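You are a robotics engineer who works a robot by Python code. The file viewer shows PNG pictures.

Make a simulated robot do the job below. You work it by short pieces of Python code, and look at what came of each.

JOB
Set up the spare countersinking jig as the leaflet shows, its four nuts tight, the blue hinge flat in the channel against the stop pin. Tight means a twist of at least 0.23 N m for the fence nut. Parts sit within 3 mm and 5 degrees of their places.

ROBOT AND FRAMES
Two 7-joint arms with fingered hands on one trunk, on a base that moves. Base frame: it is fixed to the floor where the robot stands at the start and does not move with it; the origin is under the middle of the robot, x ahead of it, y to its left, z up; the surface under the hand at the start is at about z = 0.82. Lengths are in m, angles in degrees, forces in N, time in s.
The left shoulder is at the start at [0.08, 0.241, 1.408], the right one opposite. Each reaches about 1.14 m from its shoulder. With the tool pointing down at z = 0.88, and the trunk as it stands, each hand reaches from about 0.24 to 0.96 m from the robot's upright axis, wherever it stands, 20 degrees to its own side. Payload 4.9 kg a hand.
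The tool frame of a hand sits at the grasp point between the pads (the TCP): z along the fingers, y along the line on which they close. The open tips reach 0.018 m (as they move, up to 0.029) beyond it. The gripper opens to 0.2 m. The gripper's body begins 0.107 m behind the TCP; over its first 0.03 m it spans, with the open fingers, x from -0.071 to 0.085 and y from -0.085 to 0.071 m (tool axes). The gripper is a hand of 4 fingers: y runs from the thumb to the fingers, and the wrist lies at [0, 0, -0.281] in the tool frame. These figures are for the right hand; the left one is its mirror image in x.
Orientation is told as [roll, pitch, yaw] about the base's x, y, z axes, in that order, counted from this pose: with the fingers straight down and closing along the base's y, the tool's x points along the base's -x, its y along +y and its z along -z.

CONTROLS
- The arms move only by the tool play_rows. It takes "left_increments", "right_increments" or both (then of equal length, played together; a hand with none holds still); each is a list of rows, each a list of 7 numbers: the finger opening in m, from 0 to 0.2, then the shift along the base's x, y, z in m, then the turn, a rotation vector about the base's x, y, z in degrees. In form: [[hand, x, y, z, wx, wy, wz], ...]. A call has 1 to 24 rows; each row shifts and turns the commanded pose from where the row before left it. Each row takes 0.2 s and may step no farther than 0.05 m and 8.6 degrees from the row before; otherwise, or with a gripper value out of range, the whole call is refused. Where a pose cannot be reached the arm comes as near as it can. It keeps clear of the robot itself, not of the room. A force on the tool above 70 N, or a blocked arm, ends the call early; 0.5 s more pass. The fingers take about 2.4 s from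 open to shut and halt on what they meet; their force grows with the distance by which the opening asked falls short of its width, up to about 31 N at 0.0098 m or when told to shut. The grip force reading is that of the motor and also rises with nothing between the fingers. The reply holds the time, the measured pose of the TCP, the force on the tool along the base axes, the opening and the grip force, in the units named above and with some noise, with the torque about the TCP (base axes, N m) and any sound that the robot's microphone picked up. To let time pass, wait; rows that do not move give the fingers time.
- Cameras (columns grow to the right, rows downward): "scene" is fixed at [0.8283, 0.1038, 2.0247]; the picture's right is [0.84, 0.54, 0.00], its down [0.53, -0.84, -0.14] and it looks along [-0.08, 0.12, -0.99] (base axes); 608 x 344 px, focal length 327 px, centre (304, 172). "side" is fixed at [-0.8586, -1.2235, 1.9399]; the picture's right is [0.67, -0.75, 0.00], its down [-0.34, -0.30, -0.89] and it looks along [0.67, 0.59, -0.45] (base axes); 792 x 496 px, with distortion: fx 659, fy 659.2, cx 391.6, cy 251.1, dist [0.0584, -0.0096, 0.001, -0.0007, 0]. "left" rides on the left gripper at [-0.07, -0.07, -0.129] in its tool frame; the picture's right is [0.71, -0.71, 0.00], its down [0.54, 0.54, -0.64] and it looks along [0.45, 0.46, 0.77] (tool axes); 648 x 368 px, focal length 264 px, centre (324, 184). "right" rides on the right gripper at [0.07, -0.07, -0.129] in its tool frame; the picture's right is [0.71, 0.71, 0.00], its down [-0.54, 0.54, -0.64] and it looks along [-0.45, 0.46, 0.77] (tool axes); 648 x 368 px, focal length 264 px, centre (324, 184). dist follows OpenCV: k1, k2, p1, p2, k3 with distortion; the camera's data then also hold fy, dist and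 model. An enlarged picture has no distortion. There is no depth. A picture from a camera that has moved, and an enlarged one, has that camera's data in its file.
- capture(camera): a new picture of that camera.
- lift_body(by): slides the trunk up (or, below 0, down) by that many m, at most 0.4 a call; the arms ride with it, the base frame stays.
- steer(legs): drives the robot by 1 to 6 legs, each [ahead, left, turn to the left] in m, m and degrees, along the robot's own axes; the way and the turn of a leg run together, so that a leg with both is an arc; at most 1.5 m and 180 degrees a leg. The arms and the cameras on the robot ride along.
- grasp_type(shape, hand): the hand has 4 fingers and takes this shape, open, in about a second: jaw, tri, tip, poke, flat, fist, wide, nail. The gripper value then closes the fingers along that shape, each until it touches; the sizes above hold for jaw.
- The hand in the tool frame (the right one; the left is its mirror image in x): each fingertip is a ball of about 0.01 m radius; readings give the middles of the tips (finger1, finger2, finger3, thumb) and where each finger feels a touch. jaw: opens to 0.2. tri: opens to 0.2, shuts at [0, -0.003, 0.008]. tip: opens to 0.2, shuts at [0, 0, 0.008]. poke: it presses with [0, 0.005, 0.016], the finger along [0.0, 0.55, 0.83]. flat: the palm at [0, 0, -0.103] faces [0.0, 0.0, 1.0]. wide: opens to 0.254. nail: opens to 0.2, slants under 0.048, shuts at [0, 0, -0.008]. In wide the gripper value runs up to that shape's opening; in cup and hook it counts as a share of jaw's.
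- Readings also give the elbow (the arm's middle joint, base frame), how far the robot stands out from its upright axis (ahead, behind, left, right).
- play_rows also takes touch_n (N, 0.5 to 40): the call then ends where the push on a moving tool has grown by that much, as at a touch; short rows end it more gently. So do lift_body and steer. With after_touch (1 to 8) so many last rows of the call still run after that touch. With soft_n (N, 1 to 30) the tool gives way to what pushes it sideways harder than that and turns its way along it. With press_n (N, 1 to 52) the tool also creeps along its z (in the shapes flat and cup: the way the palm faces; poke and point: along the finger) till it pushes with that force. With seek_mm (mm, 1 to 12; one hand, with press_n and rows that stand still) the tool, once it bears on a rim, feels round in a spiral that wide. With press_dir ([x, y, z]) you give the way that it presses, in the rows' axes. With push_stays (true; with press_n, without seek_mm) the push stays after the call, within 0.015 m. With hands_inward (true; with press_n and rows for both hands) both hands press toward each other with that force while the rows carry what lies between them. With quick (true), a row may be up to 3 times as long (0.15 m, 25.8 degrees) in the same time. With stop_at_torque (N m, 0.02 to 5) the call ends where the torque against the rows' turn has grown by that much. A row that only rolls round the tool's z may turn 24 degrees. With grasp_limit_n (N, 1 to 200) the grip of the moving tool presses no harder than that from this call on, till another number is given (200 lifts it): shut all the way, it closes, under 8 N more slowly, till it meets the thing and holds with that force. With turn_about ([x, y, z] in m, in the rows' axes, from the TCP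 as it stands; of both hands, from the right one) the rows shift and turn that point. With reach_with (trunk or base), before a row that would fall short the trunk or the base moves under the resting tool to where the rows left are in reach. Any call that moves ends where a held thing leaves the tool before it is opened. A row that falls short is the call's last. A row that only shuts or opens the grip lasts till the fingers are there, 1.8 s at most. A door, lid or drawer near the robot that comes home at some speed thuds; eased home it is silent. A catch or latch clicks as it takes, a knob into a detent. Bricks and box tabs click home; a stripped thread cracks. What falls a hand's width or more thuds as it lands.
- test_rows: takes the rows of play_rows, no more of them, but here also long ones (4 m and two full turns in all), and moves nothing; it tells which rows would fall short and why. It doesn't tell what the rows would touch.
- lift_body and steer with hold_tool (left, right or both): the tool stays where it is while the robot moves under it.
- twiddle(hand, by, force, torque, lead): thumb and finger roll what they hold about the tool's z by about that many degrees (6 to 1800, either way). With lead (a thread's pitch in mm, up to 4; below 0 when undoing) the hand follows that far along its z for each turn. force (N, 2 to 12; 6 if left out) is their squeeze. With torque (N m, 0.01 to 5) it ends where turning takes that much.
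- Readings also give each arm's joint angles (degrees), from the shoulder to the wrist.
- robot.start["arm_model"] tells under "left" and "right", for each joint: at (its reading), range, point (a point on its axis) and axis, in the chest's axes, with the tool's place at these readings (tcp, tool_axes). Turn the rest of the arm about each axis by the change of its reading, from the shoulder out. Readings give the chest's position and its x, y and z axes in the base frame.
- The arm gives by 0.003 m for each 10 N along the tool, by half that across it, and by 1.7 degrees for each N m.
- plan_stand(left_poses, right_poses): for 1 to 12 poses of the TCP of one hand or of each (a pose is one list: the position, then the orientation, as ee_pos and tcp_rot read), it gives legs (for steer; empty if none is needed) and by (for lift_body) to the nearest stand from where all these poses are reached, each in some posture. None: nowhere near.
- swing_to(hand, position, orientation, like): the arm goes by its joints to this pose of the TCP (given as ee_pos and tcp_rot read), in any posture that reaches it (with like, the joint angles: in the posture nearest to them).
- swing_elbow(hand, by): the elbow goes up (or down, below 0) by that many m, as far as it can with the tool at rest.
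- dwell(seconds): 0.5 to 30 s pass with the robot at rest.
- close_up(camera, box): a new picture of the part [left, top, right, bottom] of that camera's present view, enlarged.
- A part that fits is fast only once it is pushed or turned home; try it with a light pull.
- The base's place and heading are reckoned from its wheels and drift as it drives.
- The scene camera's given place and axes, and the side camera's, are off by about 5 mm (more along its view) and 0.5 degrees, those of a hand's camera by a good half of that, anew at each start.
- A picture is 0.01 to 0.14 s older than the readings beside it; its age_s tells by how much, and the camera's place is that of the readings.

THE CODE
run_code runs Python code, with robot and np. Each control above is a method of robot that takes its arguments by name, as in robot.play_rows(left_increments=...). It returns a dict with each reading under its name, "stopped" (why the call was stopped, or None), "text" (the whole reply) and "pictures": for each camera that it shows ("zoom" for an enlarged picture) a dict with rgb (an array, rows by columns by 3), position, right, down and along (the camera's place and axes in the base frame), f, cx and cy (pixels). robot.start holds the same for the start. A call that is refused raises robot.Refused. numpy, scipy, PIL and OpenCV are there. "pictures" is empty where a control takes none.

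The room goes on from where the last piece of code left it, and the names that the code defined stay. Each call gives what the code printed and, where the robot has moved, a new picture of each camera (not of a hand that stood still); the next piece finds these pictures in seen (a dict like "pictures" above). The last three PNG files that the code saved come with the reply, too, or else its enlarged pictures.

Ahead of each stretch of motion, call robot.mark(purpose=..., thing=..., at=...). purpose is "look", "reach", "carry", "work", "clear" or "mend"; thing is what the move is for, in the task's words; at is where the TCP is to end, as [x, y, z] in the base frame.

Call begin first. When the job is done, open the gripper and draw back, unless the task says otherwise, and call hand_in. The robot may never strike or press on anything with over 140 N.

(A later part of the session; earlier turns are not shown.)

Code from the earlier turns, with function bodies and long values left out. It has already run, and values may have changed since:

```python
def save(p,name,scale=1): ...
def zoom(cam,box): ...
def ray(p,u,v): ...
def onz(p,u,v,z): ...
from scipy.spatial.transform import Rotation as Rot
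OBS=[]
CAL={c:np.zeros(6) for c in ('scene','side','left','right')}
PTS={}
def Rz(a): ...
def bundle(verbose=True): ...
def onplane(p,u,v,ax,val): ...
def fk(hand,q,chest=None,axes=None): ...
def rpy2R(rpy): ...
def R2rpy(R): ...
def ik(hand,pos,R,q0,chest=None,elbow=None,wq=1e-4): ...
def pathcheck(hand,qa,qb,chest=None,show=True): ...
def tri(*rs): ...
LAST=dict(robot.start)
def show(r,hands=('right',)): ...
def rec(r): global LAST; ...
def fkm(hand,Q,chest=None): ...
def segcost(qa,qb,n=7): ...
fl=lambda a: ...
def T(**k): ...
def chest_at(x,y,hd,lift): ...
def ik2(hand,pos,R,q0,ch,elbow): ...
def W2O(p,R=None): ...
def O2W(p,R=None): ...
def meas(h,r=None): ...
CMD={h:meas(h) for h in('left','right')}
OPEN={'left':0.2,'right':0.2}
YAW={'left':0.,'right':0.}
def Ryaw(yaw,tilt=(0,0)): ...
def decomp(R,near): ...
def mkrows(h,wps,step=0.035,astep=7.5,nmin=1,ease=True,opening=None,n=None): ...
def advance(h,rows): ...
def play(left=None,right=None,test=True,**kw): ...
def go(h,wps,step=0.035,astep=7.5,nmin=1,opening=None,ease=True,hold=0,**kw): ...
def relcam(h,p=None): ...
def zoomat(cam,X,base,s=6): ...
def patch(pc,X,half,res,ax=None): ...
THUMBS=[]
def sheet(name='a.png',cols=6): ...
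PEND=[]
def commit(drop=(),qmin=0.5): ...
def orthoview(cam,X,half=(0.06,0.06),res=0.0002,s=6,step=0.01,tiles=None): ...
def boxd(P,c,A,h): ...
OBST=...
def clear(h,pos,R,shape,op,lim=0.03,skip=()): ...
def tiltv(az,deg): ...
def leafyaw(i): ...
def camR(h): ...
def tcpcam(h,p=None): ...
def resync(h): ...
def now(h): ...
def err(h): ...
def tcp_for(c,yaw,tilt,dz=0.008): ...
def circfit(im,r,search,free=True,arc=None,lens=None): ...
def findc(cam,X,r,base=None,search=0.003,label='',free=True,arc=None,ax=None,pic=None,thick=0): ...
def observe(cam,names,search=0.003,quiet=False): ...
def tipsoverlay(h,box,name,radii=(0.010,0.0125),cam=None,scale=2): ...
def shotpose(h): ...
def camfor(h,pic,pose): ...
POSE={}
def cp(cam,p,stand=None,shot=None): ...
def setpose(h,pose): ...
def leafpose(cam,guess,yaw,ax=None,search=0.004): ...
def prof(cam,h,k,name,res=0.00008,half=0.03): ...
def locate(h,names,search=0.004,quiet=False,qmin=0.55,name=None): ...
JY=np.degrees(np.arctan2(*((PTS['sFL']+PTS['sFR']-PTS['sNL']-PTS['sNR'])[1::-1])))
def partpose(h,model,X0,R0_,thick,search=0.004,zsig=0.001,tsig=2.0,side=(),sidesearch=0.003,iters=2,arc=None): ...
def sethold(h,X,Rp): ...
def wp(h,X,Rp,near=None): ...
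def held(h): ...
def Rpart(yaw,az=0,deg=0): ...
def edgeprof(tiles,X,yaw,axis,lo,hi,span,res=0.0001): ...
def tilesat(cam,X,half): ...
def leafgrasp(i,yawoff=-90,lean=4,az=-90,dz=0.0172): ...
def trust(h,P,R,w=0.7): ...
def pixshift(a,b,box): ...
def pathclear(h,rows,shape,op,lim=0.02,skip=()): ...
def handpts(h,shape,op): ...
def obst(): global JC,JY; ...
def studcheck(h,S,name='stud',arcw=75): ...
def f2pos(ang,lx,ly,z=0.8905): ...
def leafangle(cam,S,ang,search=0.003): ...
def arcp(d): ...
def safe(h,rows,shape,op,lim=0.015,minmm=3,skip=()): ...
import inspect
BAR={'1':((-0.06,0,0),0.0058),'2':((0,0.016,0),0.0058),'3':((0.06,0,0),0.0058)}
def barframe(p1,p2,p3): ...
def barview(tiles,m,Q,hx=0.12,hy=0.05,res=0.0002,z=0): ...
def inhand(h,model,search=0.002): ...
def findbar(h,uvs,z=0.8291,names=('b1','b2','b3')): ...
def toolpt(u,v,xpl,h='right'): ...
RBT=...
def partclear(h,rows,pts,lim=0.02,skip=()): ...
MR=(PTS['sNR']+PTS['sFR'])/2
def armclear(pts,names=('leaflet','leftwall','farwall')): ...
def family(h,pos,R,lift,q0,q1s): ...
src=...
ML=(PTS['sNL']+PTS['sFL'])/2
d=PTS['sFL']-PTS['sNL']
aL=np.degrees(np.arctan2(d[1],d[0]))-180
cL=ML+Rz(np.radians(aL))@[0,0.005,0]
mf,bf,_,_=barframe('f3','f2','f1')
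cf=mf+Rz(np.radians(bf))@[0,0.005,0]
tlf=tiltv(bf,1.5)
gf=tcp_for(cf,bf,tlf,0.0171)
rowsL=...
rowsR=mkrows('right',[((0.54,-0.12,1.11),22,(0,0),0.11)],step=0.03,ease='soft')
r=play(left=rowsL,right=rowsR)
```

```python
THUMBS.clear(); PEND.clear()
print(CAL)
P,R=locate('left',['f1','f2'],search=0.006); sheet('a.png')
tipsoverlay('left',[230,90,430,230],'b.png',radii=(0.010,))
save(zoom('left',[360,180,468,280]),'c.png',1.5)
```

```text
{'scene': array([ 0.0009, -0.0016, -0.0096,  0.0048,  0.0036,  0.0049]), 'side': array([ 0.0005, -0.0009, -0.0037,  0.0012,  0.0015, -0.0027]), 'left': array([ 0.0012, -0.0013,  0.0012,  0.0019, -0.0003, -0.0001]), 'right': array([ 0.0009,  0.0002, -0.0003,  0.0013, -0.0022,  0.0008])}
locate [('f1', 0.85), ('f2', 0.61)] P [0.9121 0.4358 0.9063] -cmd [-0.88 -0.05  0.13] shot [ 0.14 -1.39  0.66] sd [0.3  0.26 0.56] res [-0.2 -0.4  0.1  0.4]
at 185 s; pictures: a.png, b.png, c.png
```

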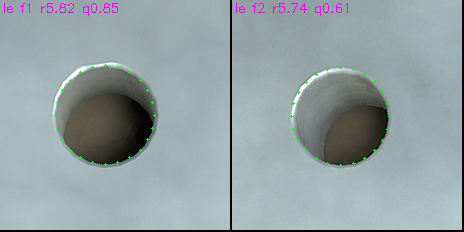

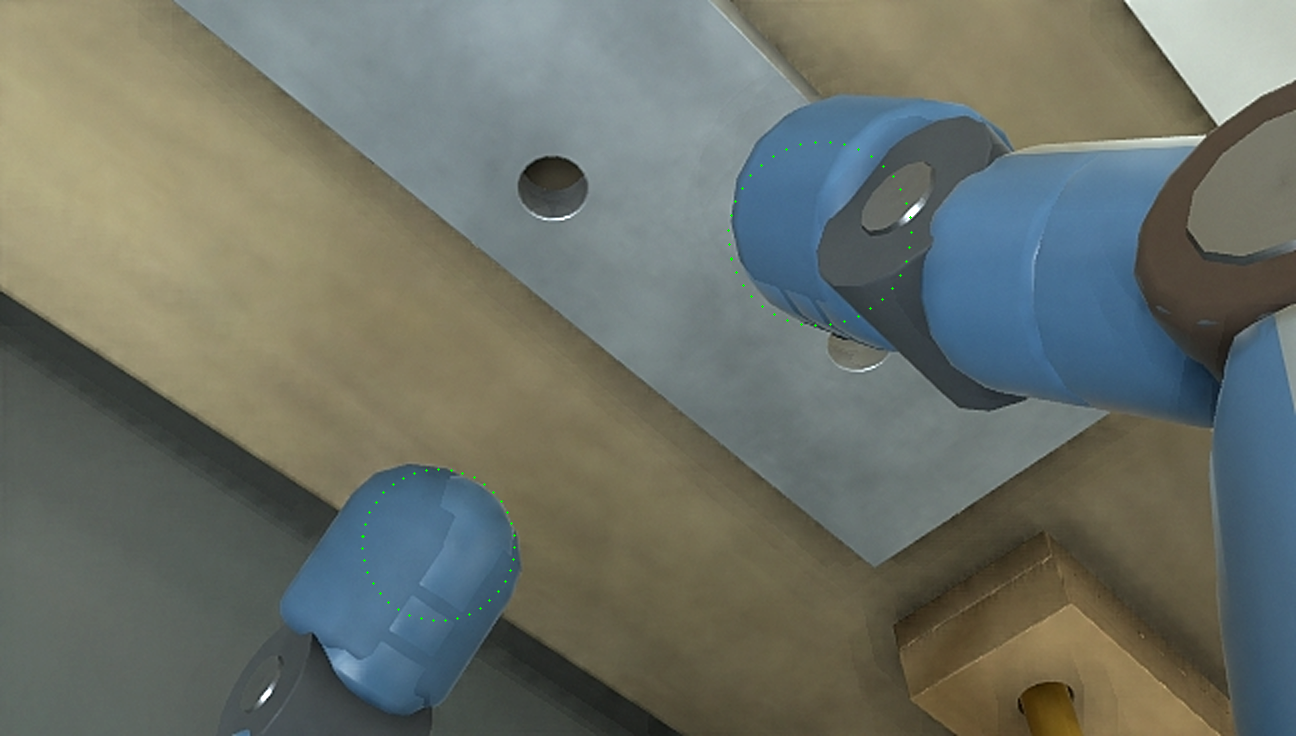

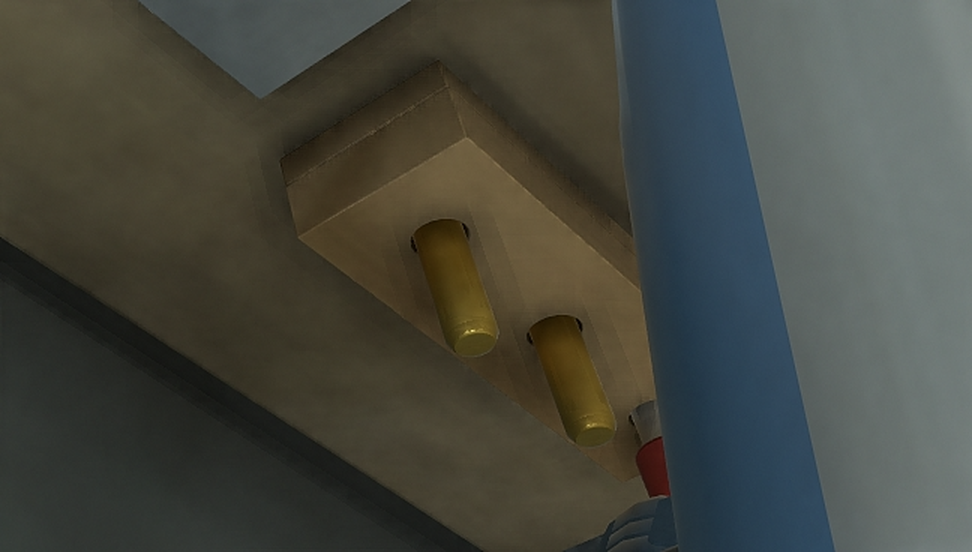

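```python
commit()
z=zoom('left',[360,180,468,280]); pc=cp('left',z); so=cp('scene',robot.capture(camera='scene')['pictures']['scene'])['position']
def sray(x,y,z0=0.8291): d=np.array([x,y,z0])-so; return (so,d/np.linalg.norm(d))
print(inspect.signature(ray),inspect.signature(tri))
for nm,uv,xy in(('d1',(476,344),(0.9420,0.6025)),('d2',(595,435),(0.9430,0.6482)),('corner',(467,138),(0.9195,0.571)),('corner2',(300,237),(0.9585,0.5705))):
    X=tri(ray(pc,uv[0]/1.5,uv[1]/1.5),sray(*xy)); print(nm,X)
    if nm[0]=='d': PTS[nm]=X
print(onz(pc,440/1.5,60/1.5,0.8194),onz(pc,280/1.5,162/1.5,0.8194))
```

```text
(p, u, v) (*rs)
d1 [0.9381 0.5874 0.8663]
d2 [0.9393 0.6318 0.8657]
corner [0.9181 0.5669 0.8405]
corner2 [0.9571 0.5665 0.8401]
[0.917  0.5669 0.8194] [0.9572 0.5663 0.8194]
at 185 s; pictures: 985_zoom.png
```

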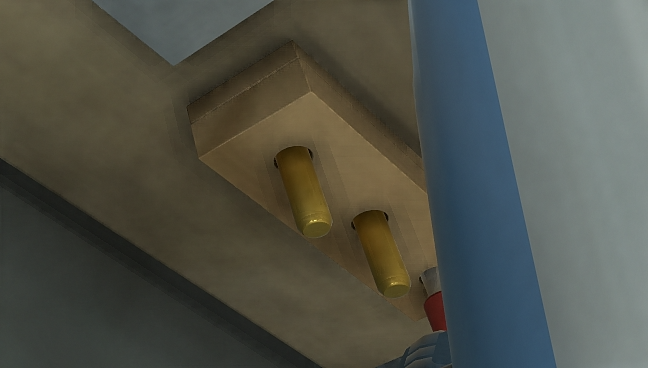

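```python
OBST['block']=(np.array([0.939,0.632,0.8297]),Rz(np.radians(-1.6)),np.array([0.0205,0.0655,0.0104]))
OBST['d1']=(PTS['d1']-[0,0,0.013],np.eye(3),np.array([0.0045,0.0045,0.013])); OBST['d2']=(PTS['d2']-[0,0,0.013],np.eye(3),np.array([0.0045,0.0045,0.013]))
trust('left',P,R,0.8)
rows=mkrows('left',[(gf+[0,0,0.009],bf,tlf,0.046)],step=0.018)
r=play(left=safe('left',rows,'tip',None)); show(r,('left',))
THUMBS.clear(); P,R=locate('left',['f1','f2','f3'],search=0.003); sheet('a.png'); commit(); print(decomp(R,YAW['left']),tlf)
```

```text
clearance {('d1', 'idle'): (4.5, 3)}
t 186.5 stopped: None
  left pos [0.9165, 0.4315, 0.8545] rot [0.0, 1.5, -92.1] F [0.2, -0.3, 0.2] T [-0.02, 0.02, -0.02] open 0.0461 grip 0.0
   q [-71.4, -39.9, 75.3, 67.2, 42.2, -63.3, 9.4] elbow [0.5576, 0.4642, 1.3499] chest [0.2511, 0.0486, 1.6992]
   tips [[-0.1433, -0.0005, -0.01], [-0.0001, 0.0325, 0.0083], [0.1437, 0.0003, -0.012], [-0.0003, -0.0327, 0.0082]]
   > left joints allow a turn about the tool's z of: [200.0, -190.0]
locate [('f1', 0.86), ('f2', 0.67), ('f3', 0.68)] P [0.9117 0.4337 0.8557] -cmd [-1.35 -2.11  0.53] shot [ 0.64 -1.75  0.77] sd [0.23 0.21 0.32] res [ 0.2 -0.3 -0.4 -0.8 -0.1  1.2]
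(np.float64(-91.52309232992758), array([ 1.5126, -0.1218])) (np.float64(1.4994064096392667), np.float64(-0.04219500838586721))
at 186 s; pictures: scene, left, side, a.png
```

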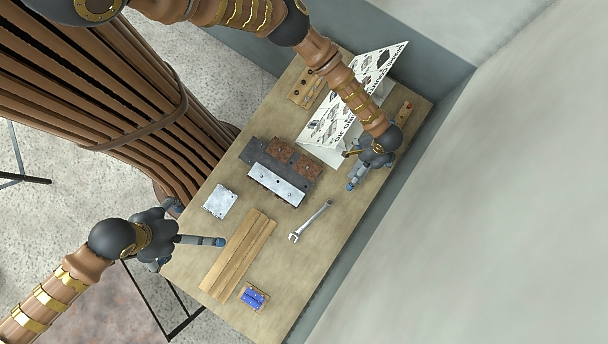

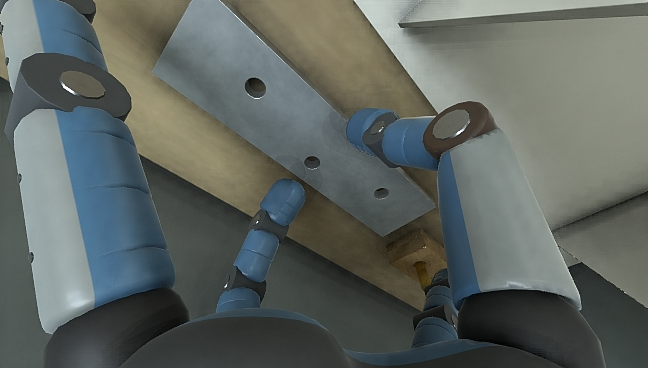

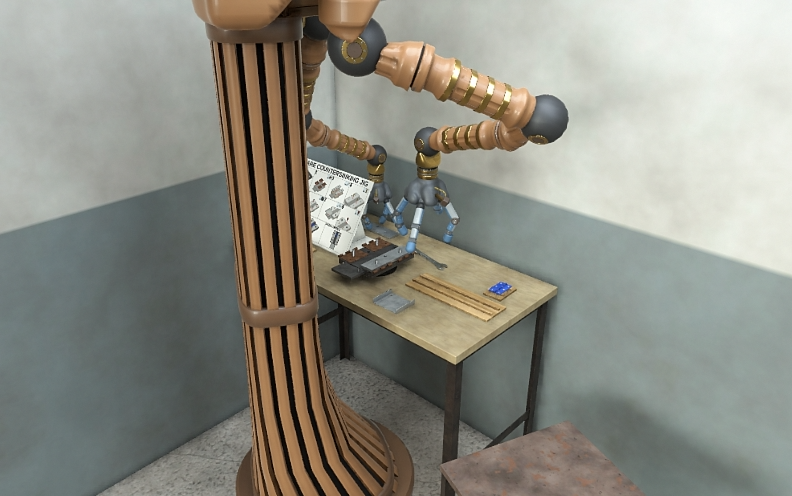

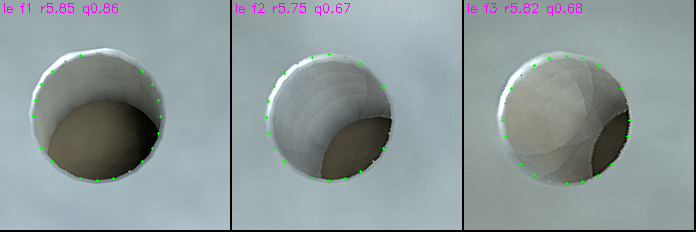

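```python
trust('left',P,R,0.7)
rows=mkrows('left',[(gf+[0,0,0.0045],bf,tlf,0.046),(gf+[0,0,-0.005],bf,tlf,0.046)],step=0.002,ease=False)
r=play(left=rows,touch_n=3); show(r,('left',))
if r['stopped'] is not None:
    r=play(left=[[0.025,0,0,-0.001,0,0,0],[0.025,0,0,0,0,0,0]],grasp_limit_n=8); show(r,('left',))
```

```text
t 188.6 stopped: stopped in row 8 (left hand): the force on the tool changed by as much as was asked; the commanded pose now lies on the row's line, as far along as the tool got
  left pos [0.9191, 0.4324, 0.8466] rot [0.0, 1.5, -92.1] F [0.2, 0.5, 1.8] T [0.01, 0.04, 0.05] open 0.0461 grip 0.0
   q [-73.0, -39.6, 76.1, 64.5, 42.7, -61.9, 8.5] elbow [0.5657, 0.4557, 1.348] chest [0.2509, 0.0487, 1.6992]
   tips [[-0.1433, -0.0005, -0.01], [-0.0011, 0.0326, 0.0076], [0.1437, 0.0003, -0.012], [-0.0003, -0.0327, 0.0082]]
   > left_touch: [-, -, -, [0.0005, -0.0292, 0.0163]]
   > left joints allow a turn about the tool's z of: [200.0, -190.0]
   > stopped in row 8 (left hand): the force on the tool changed by as much as was asked; the commanded pose now lies on the row's line, as far along as the tool got
t 189.4 stopped: None
  left pos [0.9204, 0.4347, 0.8456] rot [0.1, 1.5, -92.1] F [-0.7, -1.0, 8.3] T [-0.02, 0.0, 0.02] open 0.0378 grip 8.1
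   q [-73.0, -39.6, 76.2, 64.5, 42.8, -61.9, 8.4] elbow [0.5642, 0.4578, 1.3496] chest [0.2511, 0.0484, 1.7004]
   tips [[-0.1354, -0.0002, -0.0038], [-0.0001, 0.0291, 0.0086], [0.1362, 0.0, -0.0038], [-0.0002, -0.0279, 0.0078]]
   > left_touch: [-, [-0.0013, 0.0268, 0.0181], -, [-0.0003, -0.0289, 0.0185]]
   > left joints allow a turn about the tool's z of: [200.0, -190.0]
at 189 s; pictures: scene, left, side
```

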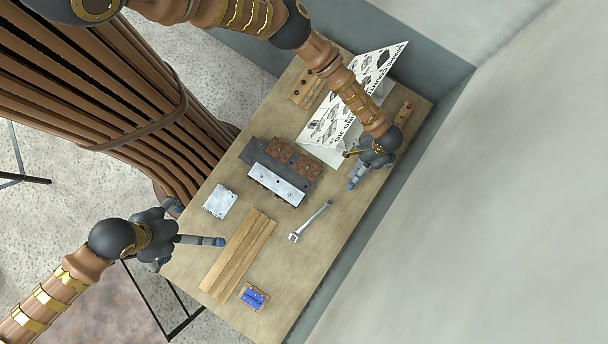

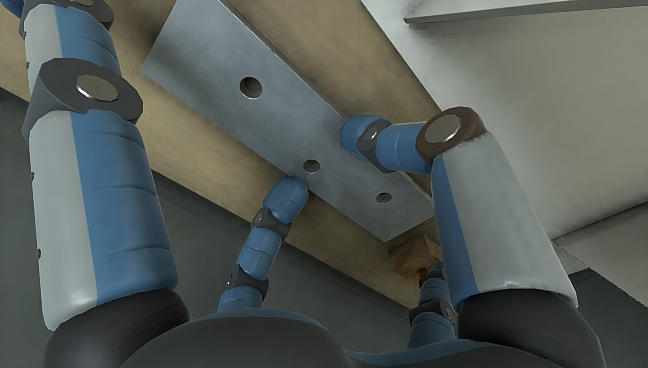

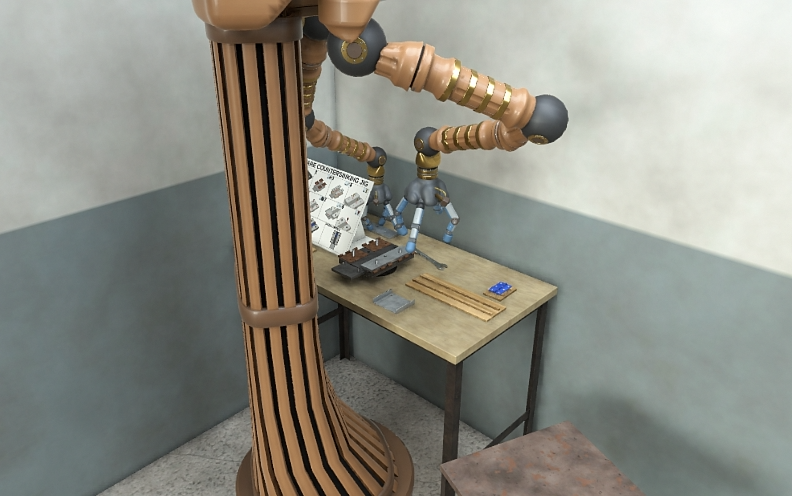

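```python
robot.mark(purpose='carry',thing='fence bar',at=fl(W2O(np.r_[cL[:2],0.896])))
r=play(left=[[0.022,0,0,0,0,0,0]]*2+[[0.022,0,0,dz,0,0,0] for dz in(0.002,0.003,0.003,0.003,0.003,0.001)],grasp_limit_n=26); show(r,('left',))
THUMBS.clear()
if r['stopped'] is None:
    POSE.pop('left',None); P,R=now('left'); POSE['left']=(LAST['t'],(P,R))
    X,RB=partpose('left',BAR,P+R@(RBT@[0,-0.005,0]+[0,0,0.0178]),Rz(np.radians(bf)),0.0,search=0.003,zsig=0.001,tsig=2); print('in tool',RBT.T@R.T@(X-P),Rot.from_matrix(RBT.T@R.T@RB).as_rotvec(degrees=True))
    sethold('left',X,RB); i0=inhand('left',BAR); print(i0)
sheet()
```

```text
t 191.3 stopped: stopped in row 8 (left hand): the held thing left the tool; the commanded pose is now the measured one
  left pos [0.9202, 0.4337, 0.8562] rot [0.1, 1.5, -92.1] F [-0.8, -0.6, -0.2] T [0.0, 0.02, 0.06] open 0.0123 grip 26.4
   q [-71.8, -40.1, 75.7, 66.8, 42.5, -63.3, 9.1] elbow [0.562, 0.4615, 1.3514] chest [0.2514, 0.0482, 1.6996]
   tips [[-0.1422, 0.0, -0.0089], [0.0004, 0.0079, 0.0025], [0.1402, 0.0008, -0.0094], [-0.0001, -0.0113, 0.003]]
   > left joints allow a turn about the tool's z of: [200.0, -190.0]
   > stopped in row 8 (left hand): the held thing left the tool; the commanded pose is now the measured one
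at 192 s; pictures: scene, left, side
```

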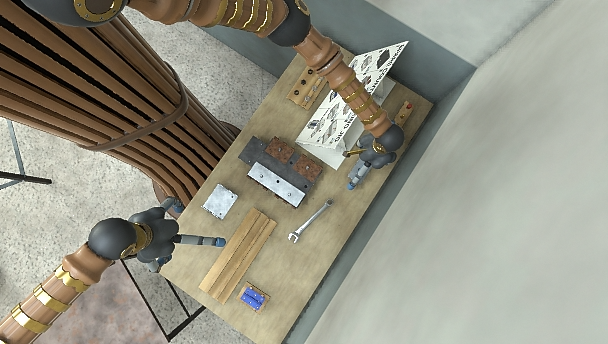

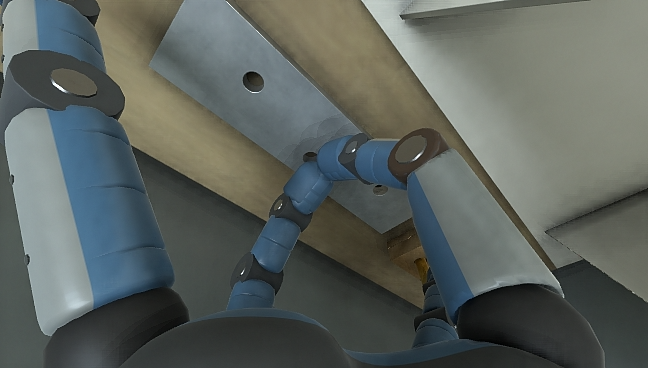

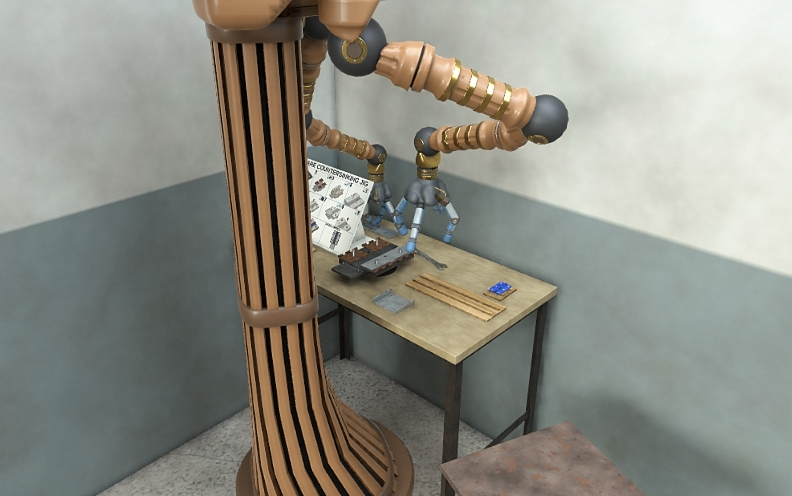

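```python
robot.mark(purpose='mend',thing='fence bar (pinch again, hand upright)',at=fl(W2O(cf+[0,0,0.017])))
OPEN['left']=0.022
p0=O2W(CMD['left'][0])
r=go('left',[(p0+[0,0,-0.001],bf,(0,0),0.046)],nmin=2,ease=False,opening=0.046,hold=1); show(r,('left',))
THUMBS.clear(); POSE.pop('left',None)
base=robot.capture(camera='left')['pictures']['left']; bs=robot.capture(camera='side')['pictures']['side']
for n in('f1','f2','f3'):
    a=findc('left',PTS[n],0.0058,base,0.005,n); b=findc('side',PTS[n],0.0058,bs,0.004,n)
    print(n,((a['X']-PTS[n])*1000).round(2),round(a['q'],2),((b['X']-PTS[n])*1000).round(2),round(b['q'],2))
sheet(); save(zoom('left',[360,190,468,290]),'c.png',1.5)
```

```text
t 192.6 stopped: None
  left pos [0.9205, 0.4337, 0.854] rot [-0.1, 0.2, -92.2] F [0.5, 0.3, -0.3] T [-0.01, 0.0, -0.03] open 0.0471 grip 0.1
   q [-72.2, -40.1, 76.4, 65.7, 44.3, -63.0, 7.4] elbow [0.5654, 0.4611, 1.3514] chest [0.2505, 0.0489, 1.7006]
   tips [[-0.146, 0.0001, -0.014], [0.0003, 0.0329, 0.0079], [0.1463, 0.0003, -0.0134], [-0.0004, -0.0316, 0.0082]]
   > left joints allow a turn about the tool's z of: [190.0, -190.0]
f1 [1.64 1.06 0.  ] 0.85 [ 0.8  -0.56  0.  ] 0.85
f2 [1.71 0.88 0.  ] 0.68 [1.75 0.14 0.  ] 0.61
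f3 [1.57 0.36 0.  ] 0.71 [-2.33  4.16  0.  ] 0.5
at 193 s; pictures: scene, left, side, a.png, c.png
```

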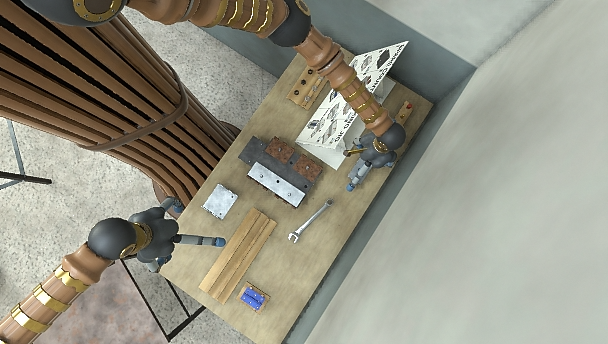

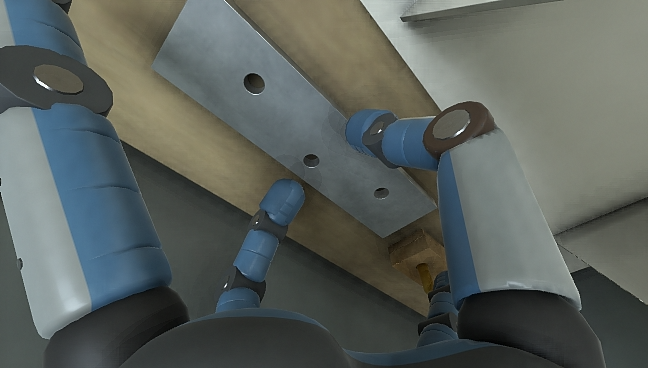

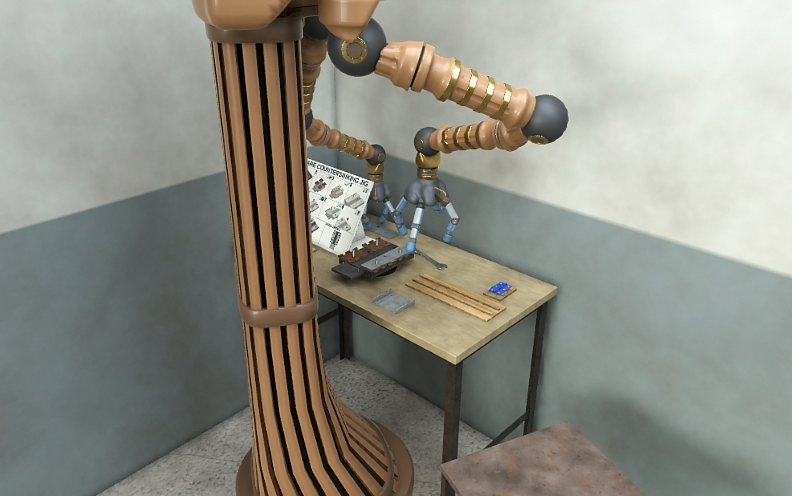

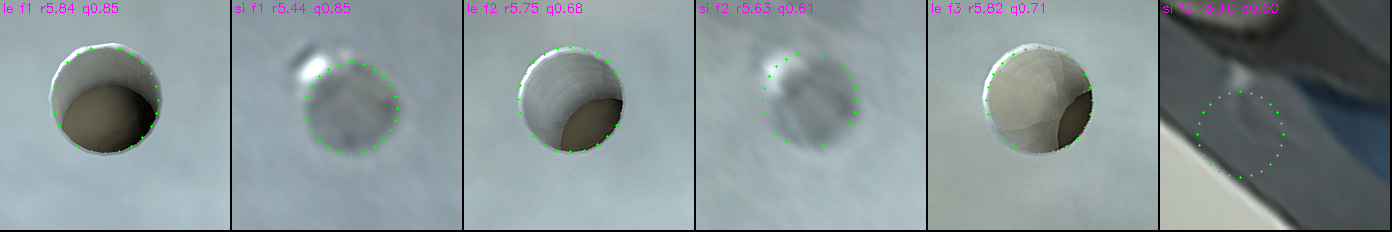

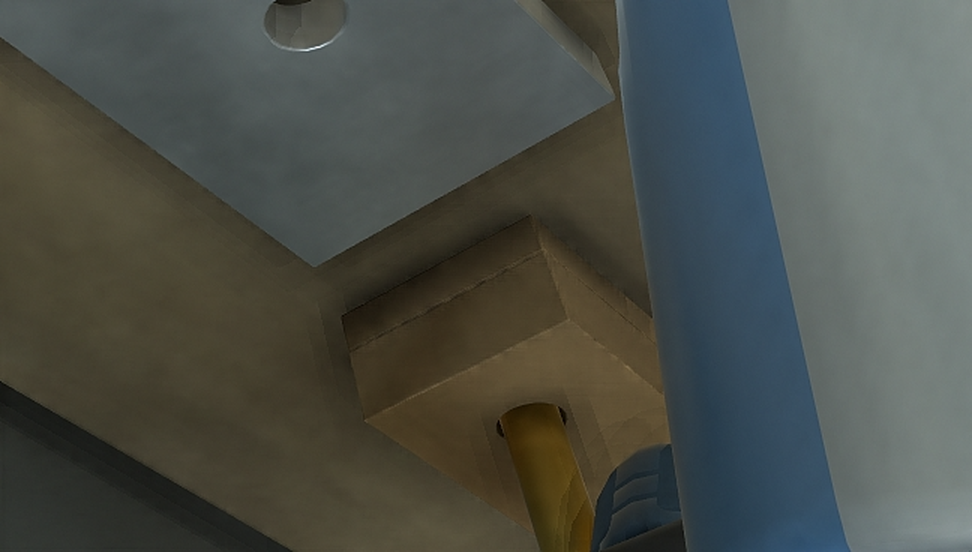

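```python
for n in('f1','f2','f3'): PTS[n]=PTS[n]+[0.0012,0,0]
OBS[:]=[o for o in OBS if not(o['name'] in('f1','f2','f3') and False)]
THUMBS.clear(); P,R=locate('left',['f1','f2','f3'],search=0.003); PEND.clear(); THUMBS.clear()
mf,bf,_,_=barframe('f3','f2','f1'); cf=mf+Rz(np.radians(bf))@[0.0005,0.005,0]; gf=cf+[0,0,0.0171]
print((gf-P)*1000,decomp(R,YAW['left']))
trust('left',P,R,0.8)
rows=mkrows('left',[(gf+[0,0,0.0045],bf,(0,0),0.046),(gf+[0,0,-0.005],bf,(0,0),0.046)],step=0.002,ease=False)
r=play(left=rows,touch_n=3); show(r,('left',))
if r['stopped'] is not None:
    r=play(left=[[0.025,0,0,0,0,0,0]]*2,grasp_limit_n=8); show(r,('left',))
    r=play(left=[[0.025,0,0,0,0,0,0]]*3,grasp_limit_n=18); show(r,('left',))
```

```text
locate [('f1', 0.79), ('f2', 0.68), ('f3', 0.69)] P [0.9141 0.4361 0.8552] -cmd [-1.68 -1.48  0.44] shot [-0.47 -1.38  0.9 ] sd [0.22 0.21 0.31] res [-0.2 -0.  -0.2 -0.9  0.3  0.8]
[ 0.1116 -0.3534 -8.9642] (np.float64(-91.59567472782491), array([0.1577, 0.1222]))
t 194.6 stopped: stopped in row 7 (left hand): the force on the tool changed by as much as was asked; the commanded pose now lies on the row's line, as far along as the tool got
  left pos [0.9207, 0.4336, 0.8448] rot [0.1, -0.1, -92.2] F [-0.2, -0.2, 1.7] T [0.02, 0.03, -0.01] open 0.0467 grip 0.0
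   q [-73.3, -39.6, 77.1, 63.4, 45.0, -61.5, 6.2] elbow [0.5684, 0.4572, 1.3495] chest [0.2505, 0.0489, 1.7006]
   tips [[-0.146, 0.0001, -0.014], [0.0003, 0.0329, 0.0079], [0.1463, 0.0003, -0.0134], [0.0005, -0.0327, 0.0084]]
   > left_touch: [-, [0.0003, 0.0272, 0.0152], -, [-0.0004, -0.0283, 0.0145]]
   > left joints allow a turn about the tool's z of: [190.0, -190.0]
   > stopped in row 7 (left hand): the force on the tool changed by as much as was asked; the commanded pose now lies on the row's line, as far along as the tool got
t 195.5 stopped: None
  left pos [0.9209, 0.4339, 0.8459] rot [0.2, 0.1, -92.2] F [2.3, -0.7, 2.7] T [0.34, -0.05, 0.02] open 0.0438 grip 8.4
   q [-73.2, -39.6, 77.0, 63.6, 44.8, -61.5, 6.4] elbow [0.5668, 0.4594, 1.3503] chest [0.2505, 0.0485, 1.7007]
   tips [[-0.132, -0.0008, -0.0035], [0.0005, 0.0293, 0.0064], [0.134, -0.0004, -0.004], [-0.0002, -0.0279, 0.0054]]
   > left_mean force: [0.95, -0.4, 2.73]
   > left_touch: [-, [0.0003, 0.027, 0.0178], [0.1344, 0.0003, 0.0037], [-0.0004, -0.0291, 0.0175]]
   > right_mean force: [-0.33, -0.17, -0.04]
   > left joints allow a turn about the tool's z of: [190.0, -190.0]
t 196.6 stopped: None
  left pos [0.9209, 0.4339, 0.8461] rot [0.2, 0.5, -92.3] F [2.3, -0.6, 4.0] T [0.51, -0.01, 0.07] open 0.0426 grip 17.7
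   q [-73.3, -39.6, 76.8, 63.9, 44.1, -61.6, 7.2] elbow [0.5668, 0.4594, 1.3503] chest [0.2501, 0.0482, 1.6998]
   tips [[-0.1214, 0.0003, 0.004], [0.0005, 0.0293, 0.0064], [0.131, -0.0004, -0.0022], [-0.0001, -0.0273, 0.0064]]
   > left_mean force: [2.2, -0.61, 4.39]
   > left_touch: [-, [-0.0002, 0.0268, 0.0179], [0.1308, 0.0002, 0.0056], [-0.0001, -0.029, 0.018]]
   > right_mean force: [0.22, -0.11, -0.05]
   > left joints allow a turn about the tool's z of: [190.0, -190.0]
at 197 s; pictures: scene, left, side, 1017_zoom.png, 1018_zoom.png, 1019_zoom.png
```

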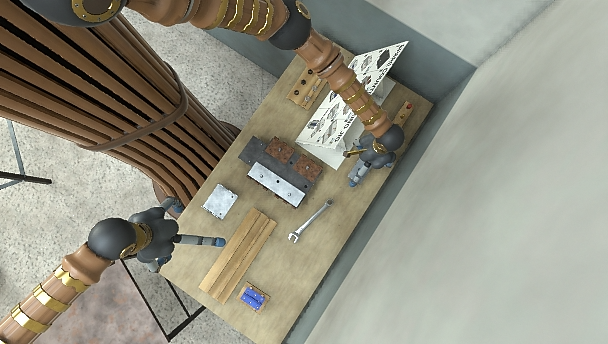

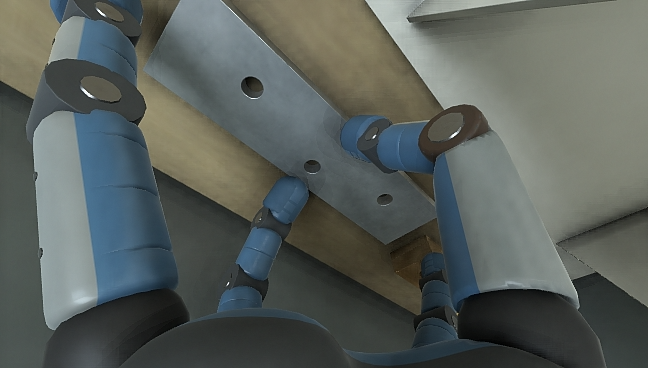

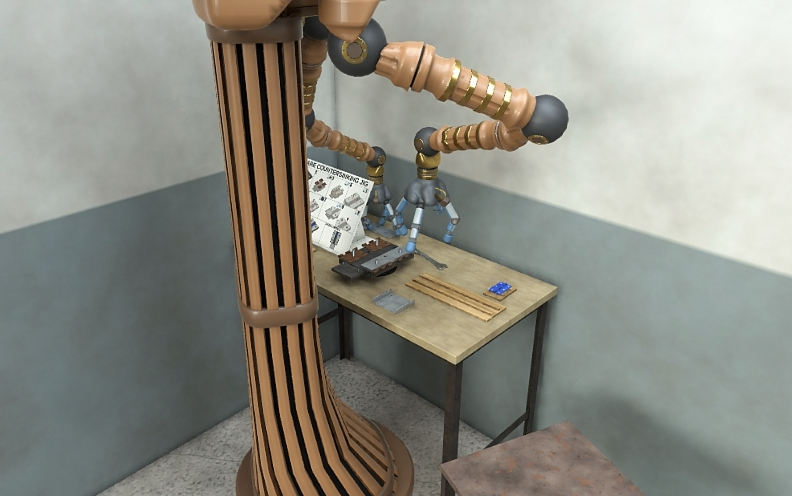

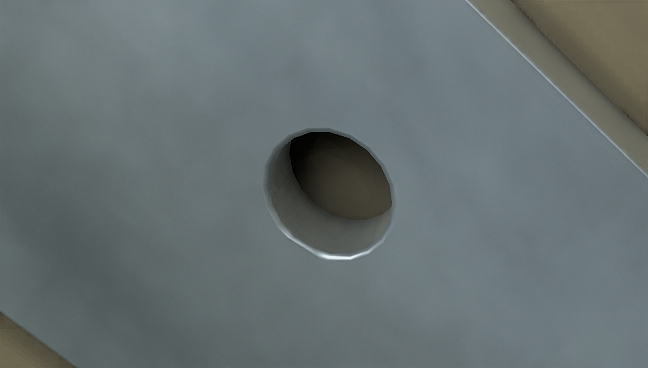

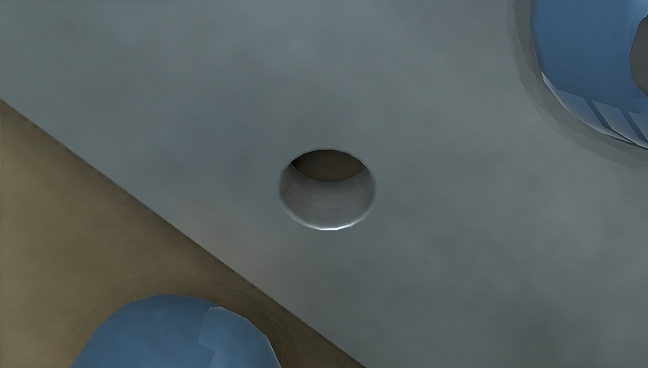

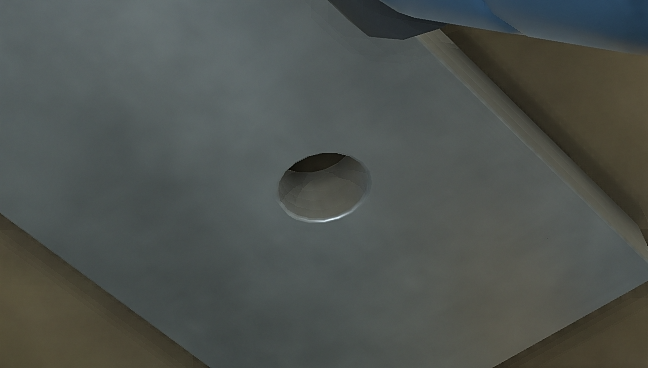

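```python
robot.mark(purpose='carry',thing='fence bar',at=fl(W2O(np.r_[cL[:2],0.896])))
r=play(left=[[0.025,0,0,dz,0,0,0] for dz in(0.002,0.002,0.003,0.003,0.002,0)]); show(r,('left',))
THUMBS.clear()
if r['stopped'] is None:
    POSE.pop('left',None); P,R=now('left'); POSE['left']=(LAST['t'],(P,R))
    X,RB=partpose('left',BAR,P+R@(RBT@[0,-0.005,0]+[0,0,0.0178]),Rz(np.radians(bf)),0.0,search=0.003,zsig=0.001,tsig=2); print('in tool',RBT.T@R.T@(X-P),Rot.from_matrix(RBT.T@R.T@RB).as_rotvec(degrees=True))
    sethold('left',X,RB); i0=inhand('left',BAR); print(i0)
    save(zoom('side',[360,205,420,250]),'b.png',1.5)
sheet()
```

```text
t 198.1 stopped: stopped in row 5 (left hand): the held thing left the tool; the commanded pose is now the measured one
  left pos [0.9206, 0.4328, 0.8532] rot [0.0, 0.1, -92.3] F [0.3, -0.3, 0.0] T [0.02, 0.0, 0.03] open 0.0139 grip 17.6
   q [-72.4, -39.9, 76.5, 65.2, 44.3, -62.6, 7.2] elbow [0.5616, 0.4596, 1.353] chest [0.251, 0.0482, 1.6992]
   tips [[-0.1163, 0.0004, 0.0063], [-0.0001, 0.0047, -0.0026], [0.1185, 0.0002, 0.0054], [0.0004, -0.0108, 0.0007]]
   > left joints allow a turn about the tool's z of: [200.0, -190.0]
   > stopped in row 5 (left hand): the held thing left the tool; the commanded pose is now the measured one
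at 198 s; pictures: scene, left, side
```

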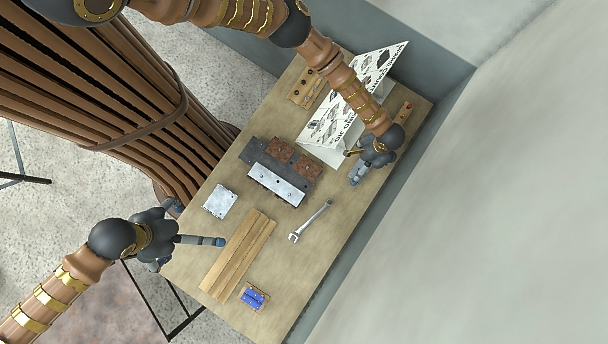

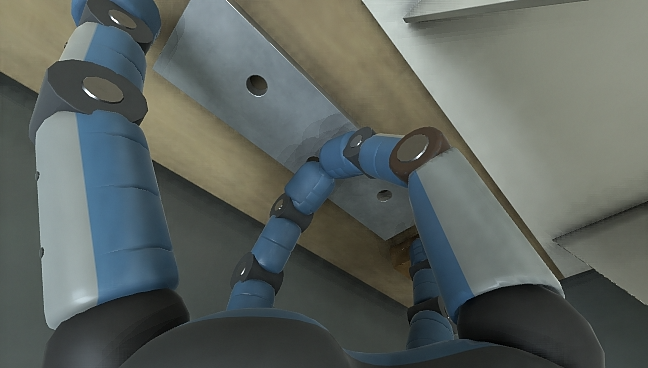

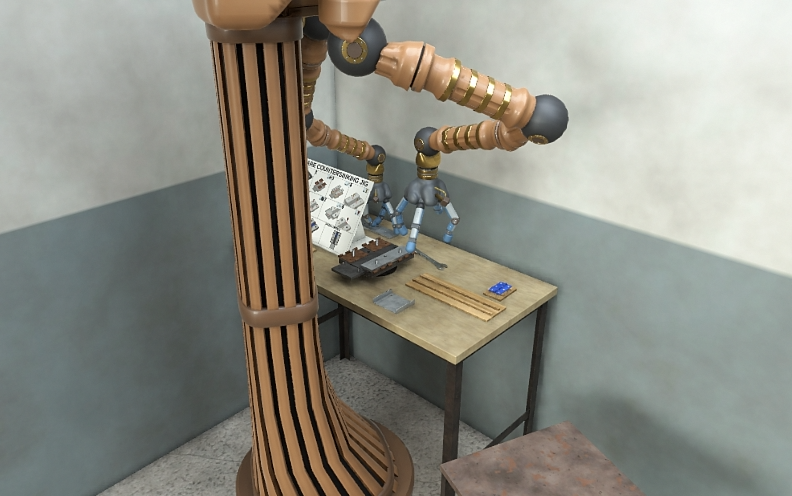

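```python
robot.mark(purpose='mend',thing='fence bar (pads low on its sides)',at=fl(W2O(cf+[0,0,0.010])))
OPEN['left']=0.025
p0=O2W(CMD['left'][0]); tl4=tiltv(bf,3.5)
r=go('left',[(p0+[0,0,0.0],bf,tl4,0.066)],nmin=3,ease=False,opening=0.066,hold=1); show(r,('left',))
THUMBS.clear(); POSE.pop('left',None)
base=robot.capture(camera='left')['pictures']['left']; bs=robot.capture(camera='side')['pictures']['side']; nw={}
for n in('f1','f2','f3'):
    a=findc('left',PTS[n],0.0058,base,0.005,n); b=findc('side',PTS[n],0.0058,bs,0.004,n); nw[n]=(a,b)
    print(n,((a['X']-PTS[n])*1000).round(2),round(a['q'],2),((b['X']-PTS[n])*1000).round(2),round(b['q'],2))
sheet()
```

```text
t 199.8 stopped: None
  left pos [0.9191, 0.4326, 0.8537] rot [0.3, 3.6, -92.2] F [0.0, 0.0, 0.5] T [0.02, 0.0, 0.01] open 0.065 grip 0.0
   q [-72.3, -39.8, 75.0, 67.0, 39.8, -63.2, 11.5] elbow [0.5612, 0.4588, 1.3477] chest [0.2503, 0.0484, 1.6983]
   tips [[-0.1443, 0.0002, -0.0116], [0.0003, 0.0421, 0.008], [0.1449, 0.0001, -0.0124], [-0.0002, -0.0431, 0.0078]]
   > left joints allow a turn about the tool's z of: [200.0, -190.0]
f1 [-0.67  2.62  0.  ] 0.82 [-0.91  0.37  0.  ] 0.83
f2 [-0.64  2.36  0.  ] 0.68 [-0.62  0.08  0.  ] 0.82
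f3 [-0.65  1.64  0.  ] 0.67 [ 2.55 -0.07  0.  ] 0.44
at 200 s; pictures: scene, left, side, a.png
```

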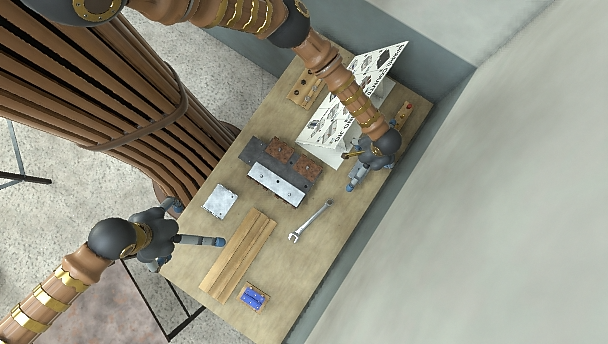

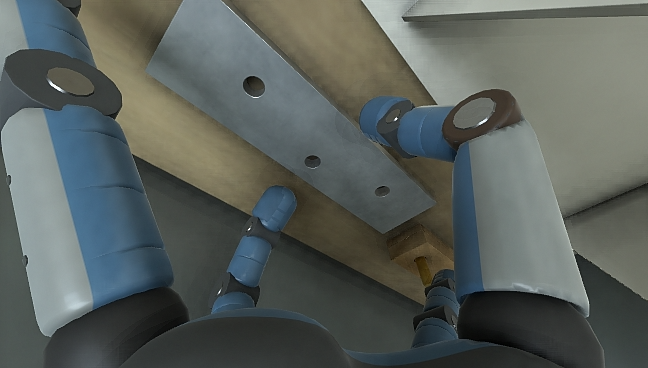

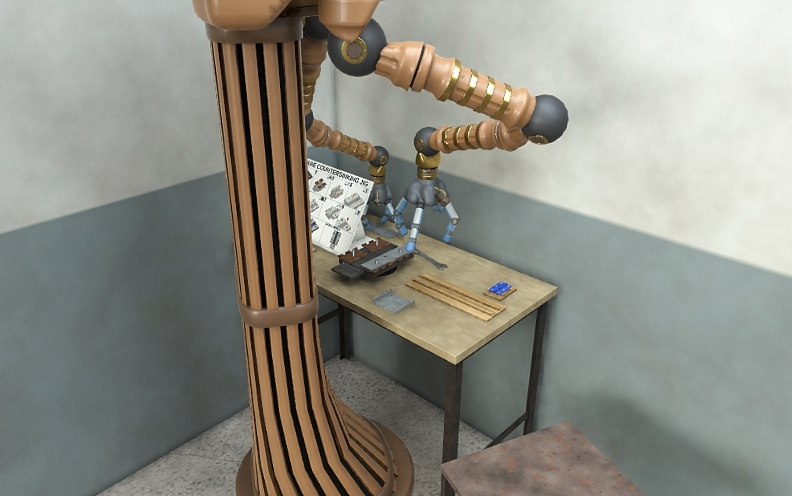

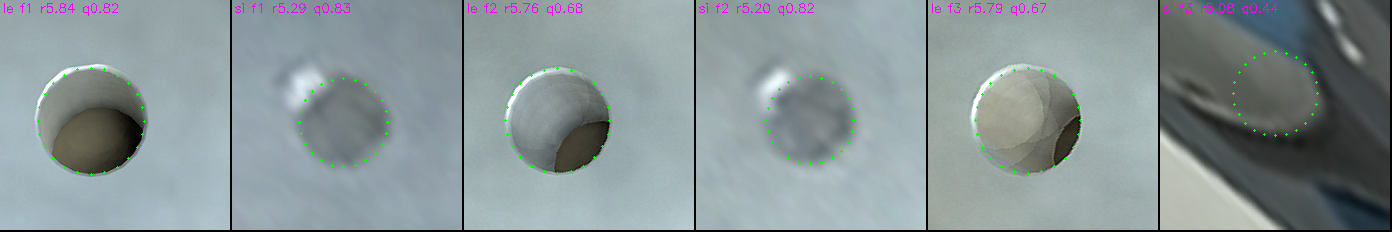

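```python
for n in('f1','f2','f3'): PTS[n]=PTS[n]+[-0.0008,0.0002,0]
THUMBS.clear(); P,R=locate('left',['f1','f2','f3'],search=0.004); PEND.clear(); THUMBS.clear()
mf,bf,_,_=barframe('f3','f2','f1'); cf=mf+Rz(np.radians(bf))@[0,0.005,0]
trust('left',P,R,0.8)
bc=np.r_[cf[:2],0.831]
rows=mkrows('left',[(tcp_for(bc+[0,0,0.008],bf,tl4),bf,tl4,0.066),(tcp_for(bc+[0,0,-0.004],bf,tl4),bf,tl4,0.066)],step=0.0025,ease=False)
print(pathclear('left',rows,'tip',None,0.01))
r=play(left=rows,touch_n=2.5); show(r,('left',))
THUMBS.clear(); P,R=locate('left',['f1','f2','f3'],search=0.004); PEND.clear(); sheet(); print('ball centre - bar centre',(P+R@[0,0,0.008]-cf)*1000)
```

```text
locate [('f1', 0.85), ('f2', 0.67), ('f3', 0.68)] P [0.914  0.4344 0.8534] -cmd [-1.8  -2.91  0.96] shot [ 0.18 -2.39  0.34] sd [0.23 0.21 0.31] res [-0.3  0.3 -0.2 -1.   0.4  0.5]
{('d1', 'idle'): (3.2, 3), ('table', 'tip'): (-5.0, 7), ('block', 'idle'): (3.8, 7), ('table', 'idle'): (6.6, 7)}
t 201.9 stopped: stopped in row 8 (left hand): the force on the tool changed by as much as was asked; the commanded pose now lies on the row's line, as far along as the tool got
  left pos [0.9184, 0.4353, 0.8409] rot [-0.2, 3.6, -92.3] F [-0.5, -0.8, 0.8] T [-0.03, -0.04, -0.02] open 0.0658 grip 0.0
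   q [-74.1, -39.3, 75.8, 63.8, 40.4, -61.8, 10.5] elbow [0.5646, 0.4526, 1.3445] chest [0.2506, 0.0484, 1.6983]
   tips [[-0.1443, 0.0002, -0.0116], [-0.0009, 0.0417, 0.008], [0.1449, 0.0001, -0.0124], [-0.0002, -0.0431, 0.0078]]
   > left_touch: [-, [-0.0058, 0.0408, 0.0196], -, -]
   > left joints allow a turn about the tool's z of: [200.0, -190.0]
   > stopped in row 8 (left hand): the force on the tool changed by as much as was asked; the commanded pose now lies on the row's line, as far along as the tool got
locate [('f1', 0.79), ('f2', 0.68), ('f3', 0.67)] P [0.913  0.4355 0.84  ] -cmd [-1.74 -2.56  0.46] shot [-0.48 -3.2  -0.19] sd [0.22 0.2  0.29] res [-0.3  0.2 -0.2 -1.   0.3  0.4]
ball centre - bar centre [-0.4663 -0.4636  2.9216]
at 202 s; pictures: scene, left, side, a.png
```

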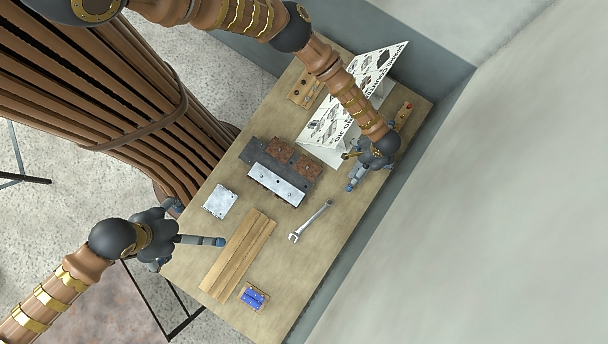

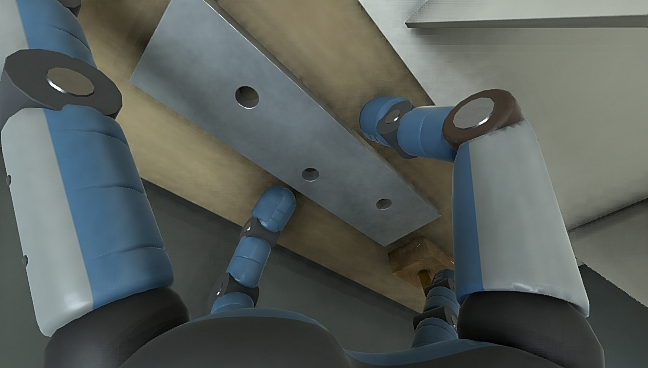

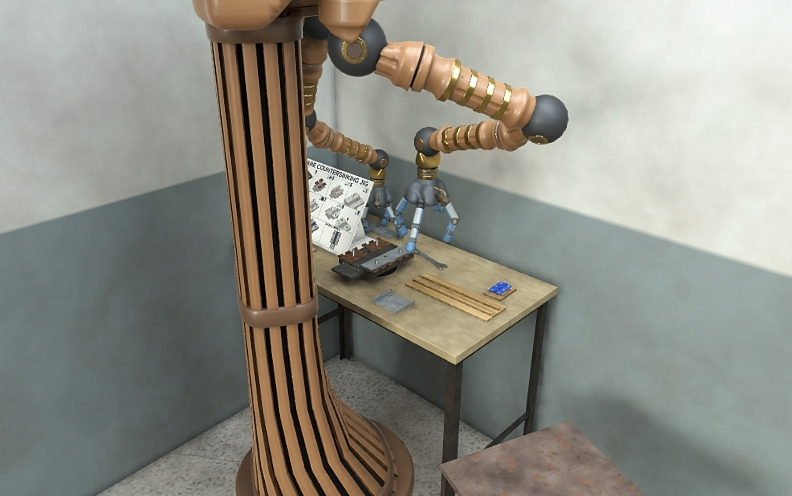

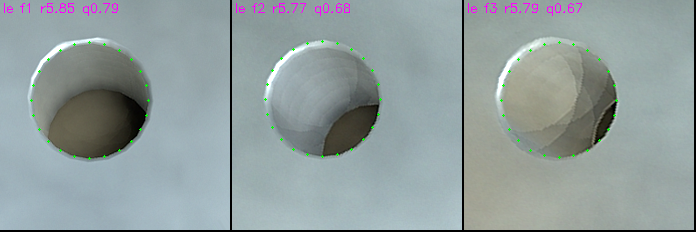

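```python
CMD['left']=W2O(P,R); b0=P+R@[0,0,0.008]; ex=Rz(np.radians(bf))[:,0]
robot.mark(purpose='carry',thing='fence bar',at=fl(W2O(np.r_[cL[:2],0.89])))
rows=[[0.04,0,0,0,0,0,0]]+mkrows('left',[(tcp_for(b0+0.036*ex+[0,0,-0.0008],bf,(0,0)),bf,(0,0),0.04)],step=0.011,opening=0.04,ease=False)
for w in rows: w[0]=0.04
r=play(left=rows,grasp_limit_n=12); show(r,('left',))
save(zoom('side',[360,205,420,250]),'b.png',1.5)
```

```text
t 203.8 stopped: None
  left pos [0.9184, 0.4026, 0.8446] rot [-0.1, 0.9, -92.2] F [-0.2, 5.1, 12.9] T [0.08, 0.13, -0.05] open 0.051 grip 12.5
   q [-73.9, -38.3, 75.9, 65.9, 41.6, -62.9, 10.9] elbow [0.5652, 0.4464, 1.3424] chest [0.249, 0.0485, 1.6992]
   tips [[-0.1287, 0.0008, -0.0002], [0.0043, 0.0298, 0.005], [0.1285, 0.0002, 0.0011], [0.0, -0.0294, 0.0051]]
   > left_touch: [-, [0.003, 0.0269, 0.0146], -, [-0.0005, -0.0292, 0.0153]]
   > left joints allow a turn about the tool's z of: [200.0, -190.0]
at 204 s; pictures: scene, left, side, b.png
```

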